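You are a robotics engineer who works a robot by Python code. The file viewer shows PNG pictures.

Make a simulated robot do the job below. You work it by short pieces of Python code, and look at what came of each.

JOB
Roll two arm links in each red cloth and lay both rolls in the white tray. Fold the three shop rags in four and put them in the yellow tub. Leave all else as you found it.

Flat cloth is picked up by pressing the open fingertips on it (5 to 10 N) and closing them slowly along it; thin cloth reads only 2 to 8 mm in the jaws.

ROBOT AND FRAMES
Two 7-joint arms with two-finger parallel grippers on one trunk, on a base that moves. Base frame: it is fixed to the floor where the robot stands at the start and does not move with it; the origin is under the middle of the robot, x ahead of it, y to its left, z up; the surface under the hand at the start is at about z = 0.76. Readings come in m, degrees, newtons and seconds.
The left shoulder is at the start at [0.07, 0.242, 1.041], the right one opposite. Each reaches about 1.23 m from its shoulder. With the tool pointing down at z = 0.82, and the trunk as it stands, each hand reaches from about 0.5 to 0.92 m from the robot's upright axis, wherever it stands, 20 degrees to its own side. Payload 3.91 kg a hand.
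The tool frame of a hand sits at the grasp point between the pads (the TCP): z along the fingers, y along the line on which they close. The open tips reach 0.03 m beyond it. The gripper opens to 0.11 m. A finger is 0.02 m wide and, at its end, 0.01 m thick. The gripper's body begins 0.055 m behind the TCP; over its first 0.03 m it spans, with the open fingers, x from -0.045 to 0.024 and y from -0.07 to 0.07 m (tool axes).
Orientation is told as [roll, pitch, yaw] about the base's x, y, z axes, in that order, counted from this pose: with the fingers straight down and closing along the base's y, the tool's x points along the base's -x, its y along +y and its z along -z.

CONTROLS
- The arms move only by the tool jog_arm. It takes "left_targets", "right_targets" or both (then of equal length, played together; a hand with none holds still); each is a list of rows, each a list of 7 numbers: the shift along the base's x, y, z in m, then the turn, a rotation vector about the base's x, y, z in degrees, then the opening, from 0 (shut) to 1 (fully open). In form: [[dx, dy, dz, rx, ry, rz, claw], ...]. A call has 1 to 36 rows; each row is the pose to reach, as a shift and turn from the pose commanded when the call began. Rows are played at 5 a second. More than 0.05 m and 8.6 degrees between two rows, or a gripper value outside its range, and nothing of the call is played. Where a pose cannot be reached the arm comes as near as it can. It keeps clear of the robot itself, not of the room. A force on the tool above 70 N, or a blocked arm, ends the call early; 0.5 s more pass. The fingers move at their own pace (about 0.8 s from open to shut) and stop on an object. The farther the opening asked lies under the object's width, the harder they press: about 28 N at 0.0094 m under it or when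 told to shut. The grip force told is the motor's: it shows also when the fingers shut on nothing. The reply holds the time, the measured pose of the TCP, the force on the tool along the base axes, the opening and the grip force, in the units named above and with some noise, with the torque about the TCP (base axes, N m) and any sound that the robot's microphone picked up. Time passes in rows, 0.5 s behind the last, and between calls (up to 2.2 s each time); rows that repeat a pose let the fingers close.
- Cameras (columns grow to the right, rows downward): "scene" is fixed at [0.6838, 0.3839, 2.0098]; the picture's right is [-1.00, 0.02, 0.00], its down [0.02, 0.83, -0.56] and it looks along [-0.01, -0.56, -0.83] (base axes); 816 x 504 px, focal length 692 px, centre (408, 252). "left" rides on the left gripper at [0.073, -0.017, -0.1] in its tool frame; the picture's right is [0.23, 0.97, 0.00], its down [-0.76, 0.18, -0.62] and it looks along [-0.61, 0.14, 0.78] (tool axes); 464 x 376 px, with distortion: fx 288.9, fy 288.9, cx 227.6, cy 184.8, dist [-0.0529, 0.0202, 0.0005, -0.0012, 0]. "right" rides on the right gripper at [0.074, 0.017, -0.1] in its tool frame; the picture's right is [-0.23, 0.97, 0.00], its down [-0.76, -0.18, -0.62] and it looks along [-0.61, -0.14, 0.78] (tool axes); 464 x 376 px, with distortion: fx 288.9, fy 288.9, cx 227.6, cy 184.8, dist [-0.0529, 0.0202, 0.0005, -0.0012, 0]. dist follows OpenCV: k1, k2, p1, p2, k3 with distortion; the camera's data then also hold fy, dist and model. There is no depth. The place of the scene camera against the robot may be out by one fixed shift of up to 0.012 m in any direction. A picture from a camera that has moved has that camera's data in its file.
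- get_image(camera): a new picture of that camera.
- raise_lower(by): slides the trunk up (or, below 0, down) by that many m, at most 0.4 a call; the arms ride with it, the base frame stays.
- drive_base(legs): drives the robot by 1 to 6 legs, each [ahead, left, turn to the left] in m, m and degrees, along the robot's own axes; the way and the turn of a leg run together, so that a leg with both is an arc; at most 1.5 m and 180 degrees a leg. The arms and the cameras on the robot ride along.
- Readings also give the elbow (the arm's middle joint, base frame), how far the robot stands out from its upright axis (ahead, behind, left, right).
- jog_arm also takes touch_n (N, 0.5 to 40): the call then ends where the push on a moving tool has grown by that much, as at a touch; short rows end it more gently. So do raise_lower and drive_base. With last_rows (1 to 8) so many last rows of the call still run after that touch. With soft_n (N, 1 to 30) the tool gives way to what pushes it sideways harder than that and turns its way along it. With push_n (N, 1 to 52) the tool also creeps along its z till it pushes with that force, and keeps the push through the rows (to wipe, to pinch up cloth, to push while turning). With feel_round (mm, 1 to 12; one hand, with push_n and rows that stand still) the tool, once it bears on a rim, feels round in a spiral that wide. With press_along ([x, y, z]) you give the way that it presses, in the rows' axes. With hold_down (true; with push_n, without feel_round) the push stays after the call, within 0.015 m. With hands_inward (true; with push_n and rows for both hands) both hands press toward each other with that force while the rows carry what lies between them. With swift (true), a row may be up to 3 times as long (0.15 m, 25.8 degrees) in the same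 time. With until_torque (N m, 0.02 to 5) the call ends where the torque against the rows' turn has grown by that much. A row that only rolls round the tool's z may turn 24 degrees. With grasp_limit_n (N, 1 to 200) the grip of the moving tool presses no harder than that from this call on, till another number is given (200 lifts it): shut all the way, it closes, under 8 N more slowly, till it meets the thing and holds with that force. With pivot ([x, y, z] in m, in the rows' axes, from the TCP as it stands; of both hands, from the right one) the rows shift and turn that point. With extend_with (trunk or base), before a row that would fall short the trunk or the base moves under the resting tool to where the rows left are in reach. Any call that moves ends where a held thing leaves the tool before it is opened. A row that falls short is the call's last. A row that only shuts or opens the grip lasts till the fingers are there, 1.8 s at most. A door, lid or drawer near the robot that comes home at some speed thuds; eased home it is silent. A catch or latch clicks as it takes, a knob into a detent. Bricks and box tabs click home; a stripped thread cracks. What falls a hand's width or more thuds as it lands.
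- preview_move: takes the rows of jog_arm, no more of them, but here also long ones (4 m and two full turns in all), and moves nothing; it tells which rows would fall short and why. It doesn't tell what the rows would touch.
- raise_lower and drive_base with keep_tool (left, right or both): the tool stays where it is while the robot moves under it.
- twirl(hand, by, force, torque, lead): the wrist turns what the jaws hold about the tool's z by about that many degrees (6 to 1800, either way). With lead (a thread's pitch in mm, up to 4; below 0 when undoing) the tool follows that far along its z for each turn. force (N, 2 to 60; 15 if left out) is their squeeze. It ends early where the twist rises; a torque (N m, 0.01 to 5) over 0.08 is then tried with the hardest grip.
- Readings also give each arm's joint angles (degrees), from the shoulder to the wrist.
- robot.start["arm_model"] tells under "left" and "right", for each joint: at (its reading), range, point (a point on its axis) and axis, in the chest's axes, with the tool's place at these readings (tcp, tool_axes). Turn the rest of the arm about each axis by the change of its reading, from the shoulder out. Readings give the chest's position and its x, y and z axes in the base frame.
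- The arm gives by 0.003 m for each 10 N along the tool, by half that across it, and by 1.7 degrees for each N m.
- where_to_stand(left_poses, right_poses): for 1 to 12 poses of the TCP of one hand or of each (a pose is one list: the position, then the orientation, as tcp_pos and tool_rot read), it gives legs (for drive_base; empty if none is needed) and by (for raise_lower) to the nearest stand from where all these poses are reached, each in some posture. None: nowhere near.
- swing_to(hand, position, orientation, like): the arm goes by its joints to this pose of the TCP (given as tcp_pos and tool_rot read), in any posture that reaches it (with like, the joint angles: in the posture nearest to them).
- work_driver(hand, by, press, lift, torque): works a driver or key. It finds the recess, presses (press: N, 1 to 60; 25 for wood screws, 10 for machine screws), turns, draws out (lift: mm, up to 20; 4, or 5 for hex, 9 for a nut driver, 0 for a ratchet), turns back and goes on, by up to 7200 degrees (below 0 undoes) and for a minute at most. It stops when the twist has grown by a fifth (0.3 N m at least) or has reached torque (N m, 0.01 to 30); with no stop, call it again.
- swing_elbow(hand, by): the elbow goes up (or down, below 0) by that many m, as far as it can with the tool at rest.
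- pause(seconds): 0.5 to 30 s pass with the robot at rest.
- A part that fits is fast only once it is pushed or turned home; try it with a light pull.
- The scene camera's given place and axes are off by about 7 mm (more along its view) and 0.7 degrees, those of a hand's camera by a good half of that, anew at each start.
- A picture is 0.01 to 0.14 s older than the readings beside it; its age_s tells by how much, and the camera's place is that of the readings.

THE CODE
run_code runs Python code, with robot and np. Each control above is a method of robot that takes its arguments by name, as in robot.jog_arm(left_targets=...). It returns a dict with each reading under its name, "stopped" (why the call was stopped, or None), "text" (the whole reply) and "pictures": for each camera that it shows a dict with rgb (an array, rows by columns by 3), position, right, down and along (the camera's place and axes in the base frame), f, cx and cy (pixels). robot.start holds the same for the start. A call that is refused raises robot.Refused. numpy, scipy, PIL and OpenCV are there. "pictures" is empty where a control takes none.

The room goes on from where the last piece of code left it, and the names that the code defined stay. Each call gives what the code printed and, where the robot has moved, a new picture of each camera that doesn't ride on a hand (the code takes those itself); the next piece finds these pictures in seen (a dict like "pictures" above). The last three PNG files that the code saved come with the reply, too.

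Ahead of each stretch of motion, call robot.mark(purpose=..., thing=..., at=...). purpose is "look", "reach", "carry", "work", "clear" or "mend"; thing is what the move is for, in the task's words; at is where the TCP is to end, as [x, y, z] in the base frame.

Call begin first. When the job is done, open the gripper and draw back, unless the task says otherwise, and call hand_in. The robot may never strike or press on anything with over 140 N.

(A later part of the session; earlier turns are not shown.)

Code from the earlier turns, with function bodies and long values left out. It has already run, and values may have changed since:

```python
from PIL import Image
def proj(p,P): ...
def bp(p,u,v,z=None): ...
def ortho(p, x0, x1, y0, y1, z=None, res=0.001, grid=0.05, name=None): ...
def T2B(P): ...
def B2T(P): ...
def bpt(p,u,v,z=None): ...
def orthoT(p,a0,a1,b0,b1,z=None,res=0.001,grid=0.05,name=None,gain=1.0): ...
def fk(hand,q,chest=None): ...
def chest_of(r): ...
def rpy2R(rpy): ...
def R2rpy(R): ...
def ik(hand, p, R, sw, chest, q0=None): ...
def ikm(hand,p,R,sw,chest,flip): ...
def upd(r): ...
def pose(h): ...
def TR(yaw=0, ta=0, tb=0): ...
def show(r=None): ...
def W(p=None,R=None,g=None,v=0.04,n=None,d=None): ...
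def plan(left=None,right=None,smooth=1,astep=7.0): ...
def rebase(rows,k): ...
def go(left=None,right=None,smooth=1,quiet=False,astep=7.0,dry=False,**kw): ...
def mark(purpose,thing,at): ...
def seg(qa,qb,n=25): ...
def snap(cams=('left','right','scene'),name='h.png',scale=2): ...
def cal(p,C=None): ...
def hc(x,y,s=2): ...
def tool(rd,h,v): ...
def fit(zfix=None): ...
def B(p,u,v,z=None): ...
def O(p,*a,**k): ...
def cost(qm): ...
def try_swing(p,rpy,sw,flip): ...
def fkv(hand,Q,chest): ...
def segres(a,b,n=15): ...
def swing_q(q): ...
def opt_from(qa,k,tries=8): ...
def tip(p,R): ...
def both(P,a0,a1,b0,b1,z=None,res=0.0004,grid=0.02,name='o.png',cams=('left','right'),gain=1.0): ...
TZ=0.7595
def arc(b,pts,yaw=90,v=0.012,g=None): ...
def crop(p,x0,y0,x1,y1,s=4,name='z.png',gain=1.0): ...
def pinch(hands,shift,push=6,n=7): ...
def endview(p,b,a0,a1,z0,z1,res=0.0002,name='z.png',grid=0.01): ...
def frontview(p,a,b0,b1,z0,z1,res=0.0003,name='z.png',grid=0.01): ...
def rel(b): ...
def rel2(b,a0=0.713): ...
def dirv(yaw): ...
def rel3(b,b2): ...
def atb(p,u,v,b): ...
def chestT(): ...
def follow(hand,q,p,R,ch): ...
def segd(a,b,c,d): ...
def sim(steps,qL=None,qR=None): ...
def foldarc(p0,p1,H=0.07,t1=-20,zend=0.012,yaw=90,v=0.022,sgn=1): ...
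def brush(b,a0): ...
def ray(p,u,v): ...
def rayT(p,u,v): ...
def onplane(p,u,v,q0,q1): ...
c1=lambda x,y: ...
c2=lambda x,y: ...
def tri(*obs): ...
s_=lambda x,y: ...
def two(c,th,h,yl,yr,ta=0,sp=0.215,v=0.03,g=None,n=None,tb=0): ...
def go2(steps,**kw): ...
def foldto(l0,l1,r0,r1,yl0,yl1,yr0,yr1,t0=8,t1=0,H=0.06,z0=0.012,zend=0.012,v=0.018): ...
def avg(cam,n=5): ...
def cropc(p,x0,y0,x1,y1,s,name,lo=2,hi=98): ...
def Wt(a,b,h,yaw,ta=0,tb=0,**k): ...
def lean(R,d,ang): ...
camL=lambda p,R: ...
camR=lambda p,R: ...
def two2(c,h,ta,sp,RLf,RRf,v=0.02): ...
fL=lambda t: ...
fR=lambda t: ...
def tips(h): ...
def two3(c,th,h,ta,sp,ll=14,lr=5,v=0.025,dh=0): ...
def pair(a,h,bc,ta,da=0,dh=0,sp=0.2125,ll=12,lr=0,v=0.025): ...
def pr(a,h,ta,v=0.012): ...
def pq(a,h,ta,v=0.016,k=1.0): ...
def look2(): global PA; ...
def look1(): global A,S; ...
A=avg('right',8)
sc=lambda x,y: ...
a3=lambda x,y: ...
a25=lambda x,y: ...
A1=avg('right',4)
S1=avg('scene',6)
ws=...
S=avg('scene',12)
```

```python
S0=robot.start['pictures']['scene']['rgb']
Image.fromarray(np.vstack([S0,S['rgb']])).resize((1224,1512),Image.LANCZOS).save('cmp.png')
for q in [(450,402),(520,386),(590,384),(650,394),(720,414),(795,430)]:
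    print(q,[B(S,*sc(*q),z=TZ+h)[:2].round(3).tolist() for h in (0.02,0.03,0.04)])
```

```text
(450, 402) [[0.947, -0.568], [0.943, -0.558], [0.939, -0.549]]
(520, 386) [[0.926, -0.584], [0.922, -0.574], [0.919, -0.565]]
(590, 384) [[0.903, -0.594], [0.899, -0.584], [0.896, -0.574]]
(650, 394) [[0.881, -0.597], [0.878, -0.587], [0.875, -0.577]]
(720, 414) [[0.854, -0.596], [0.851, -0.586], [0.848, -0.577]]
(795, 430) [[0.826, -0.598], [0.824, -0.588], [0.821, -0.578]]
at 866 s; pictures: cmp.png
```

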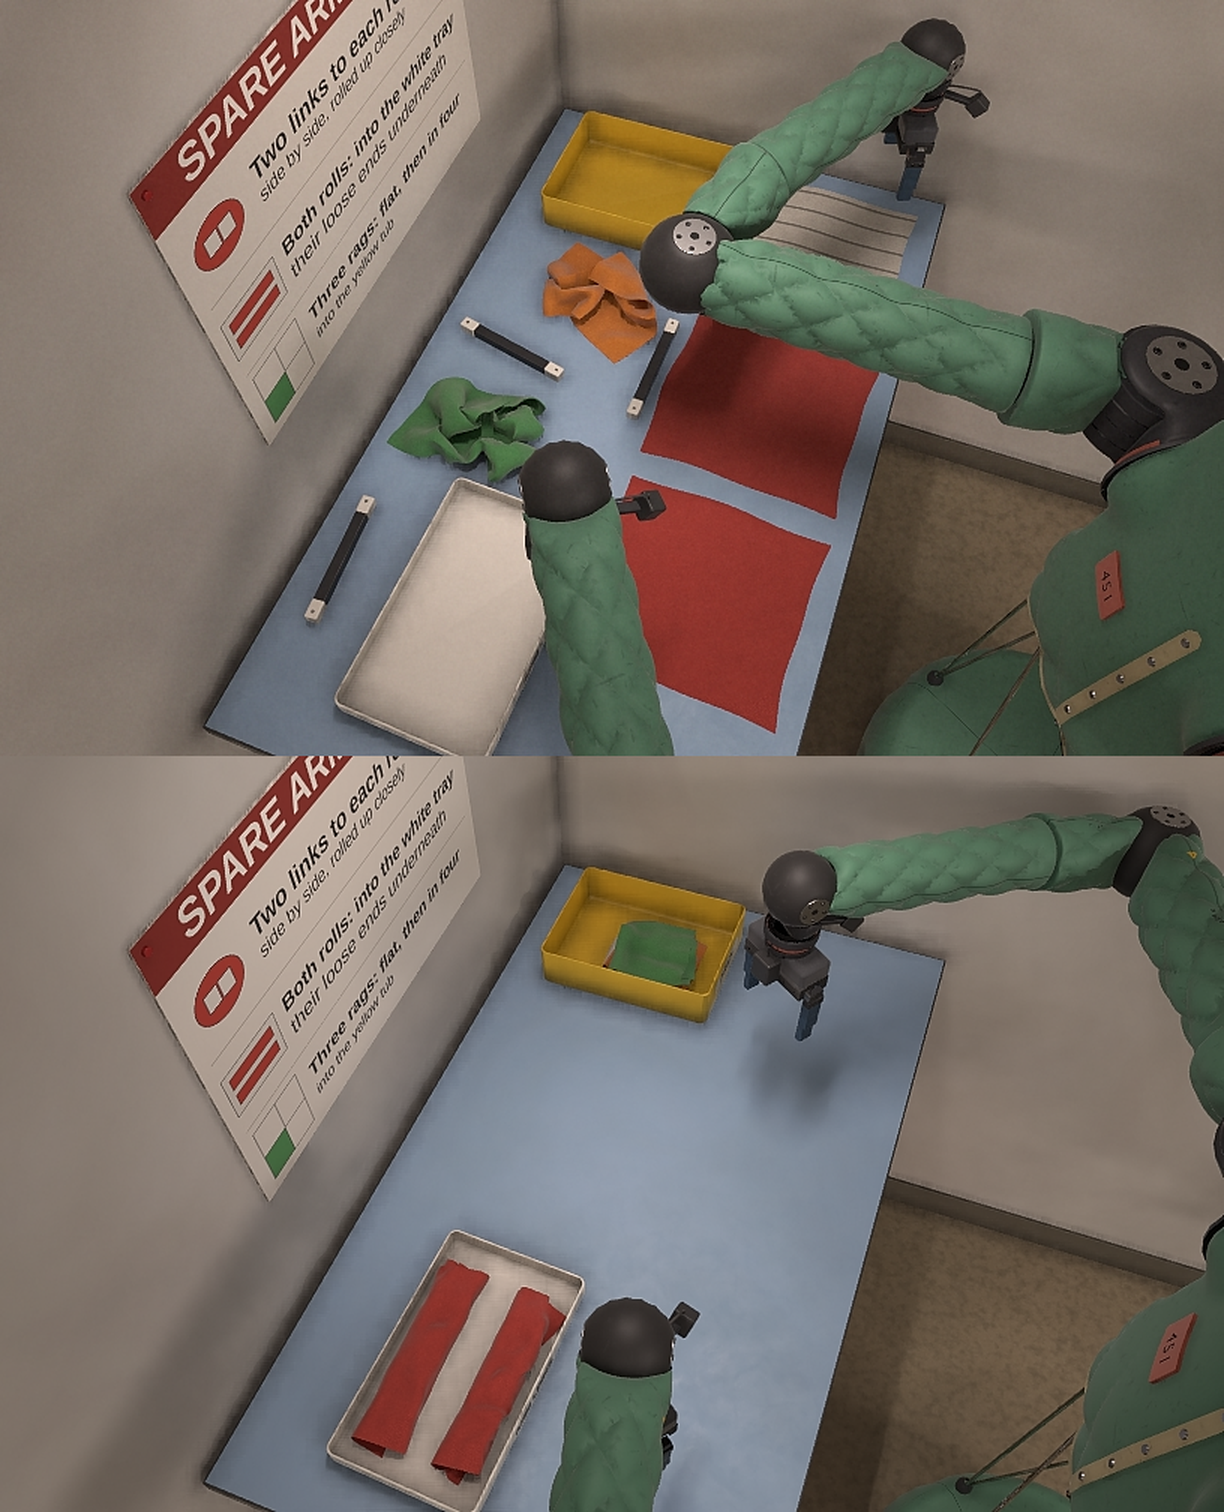

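Request:
hand_in()

```text
Handed in.
```

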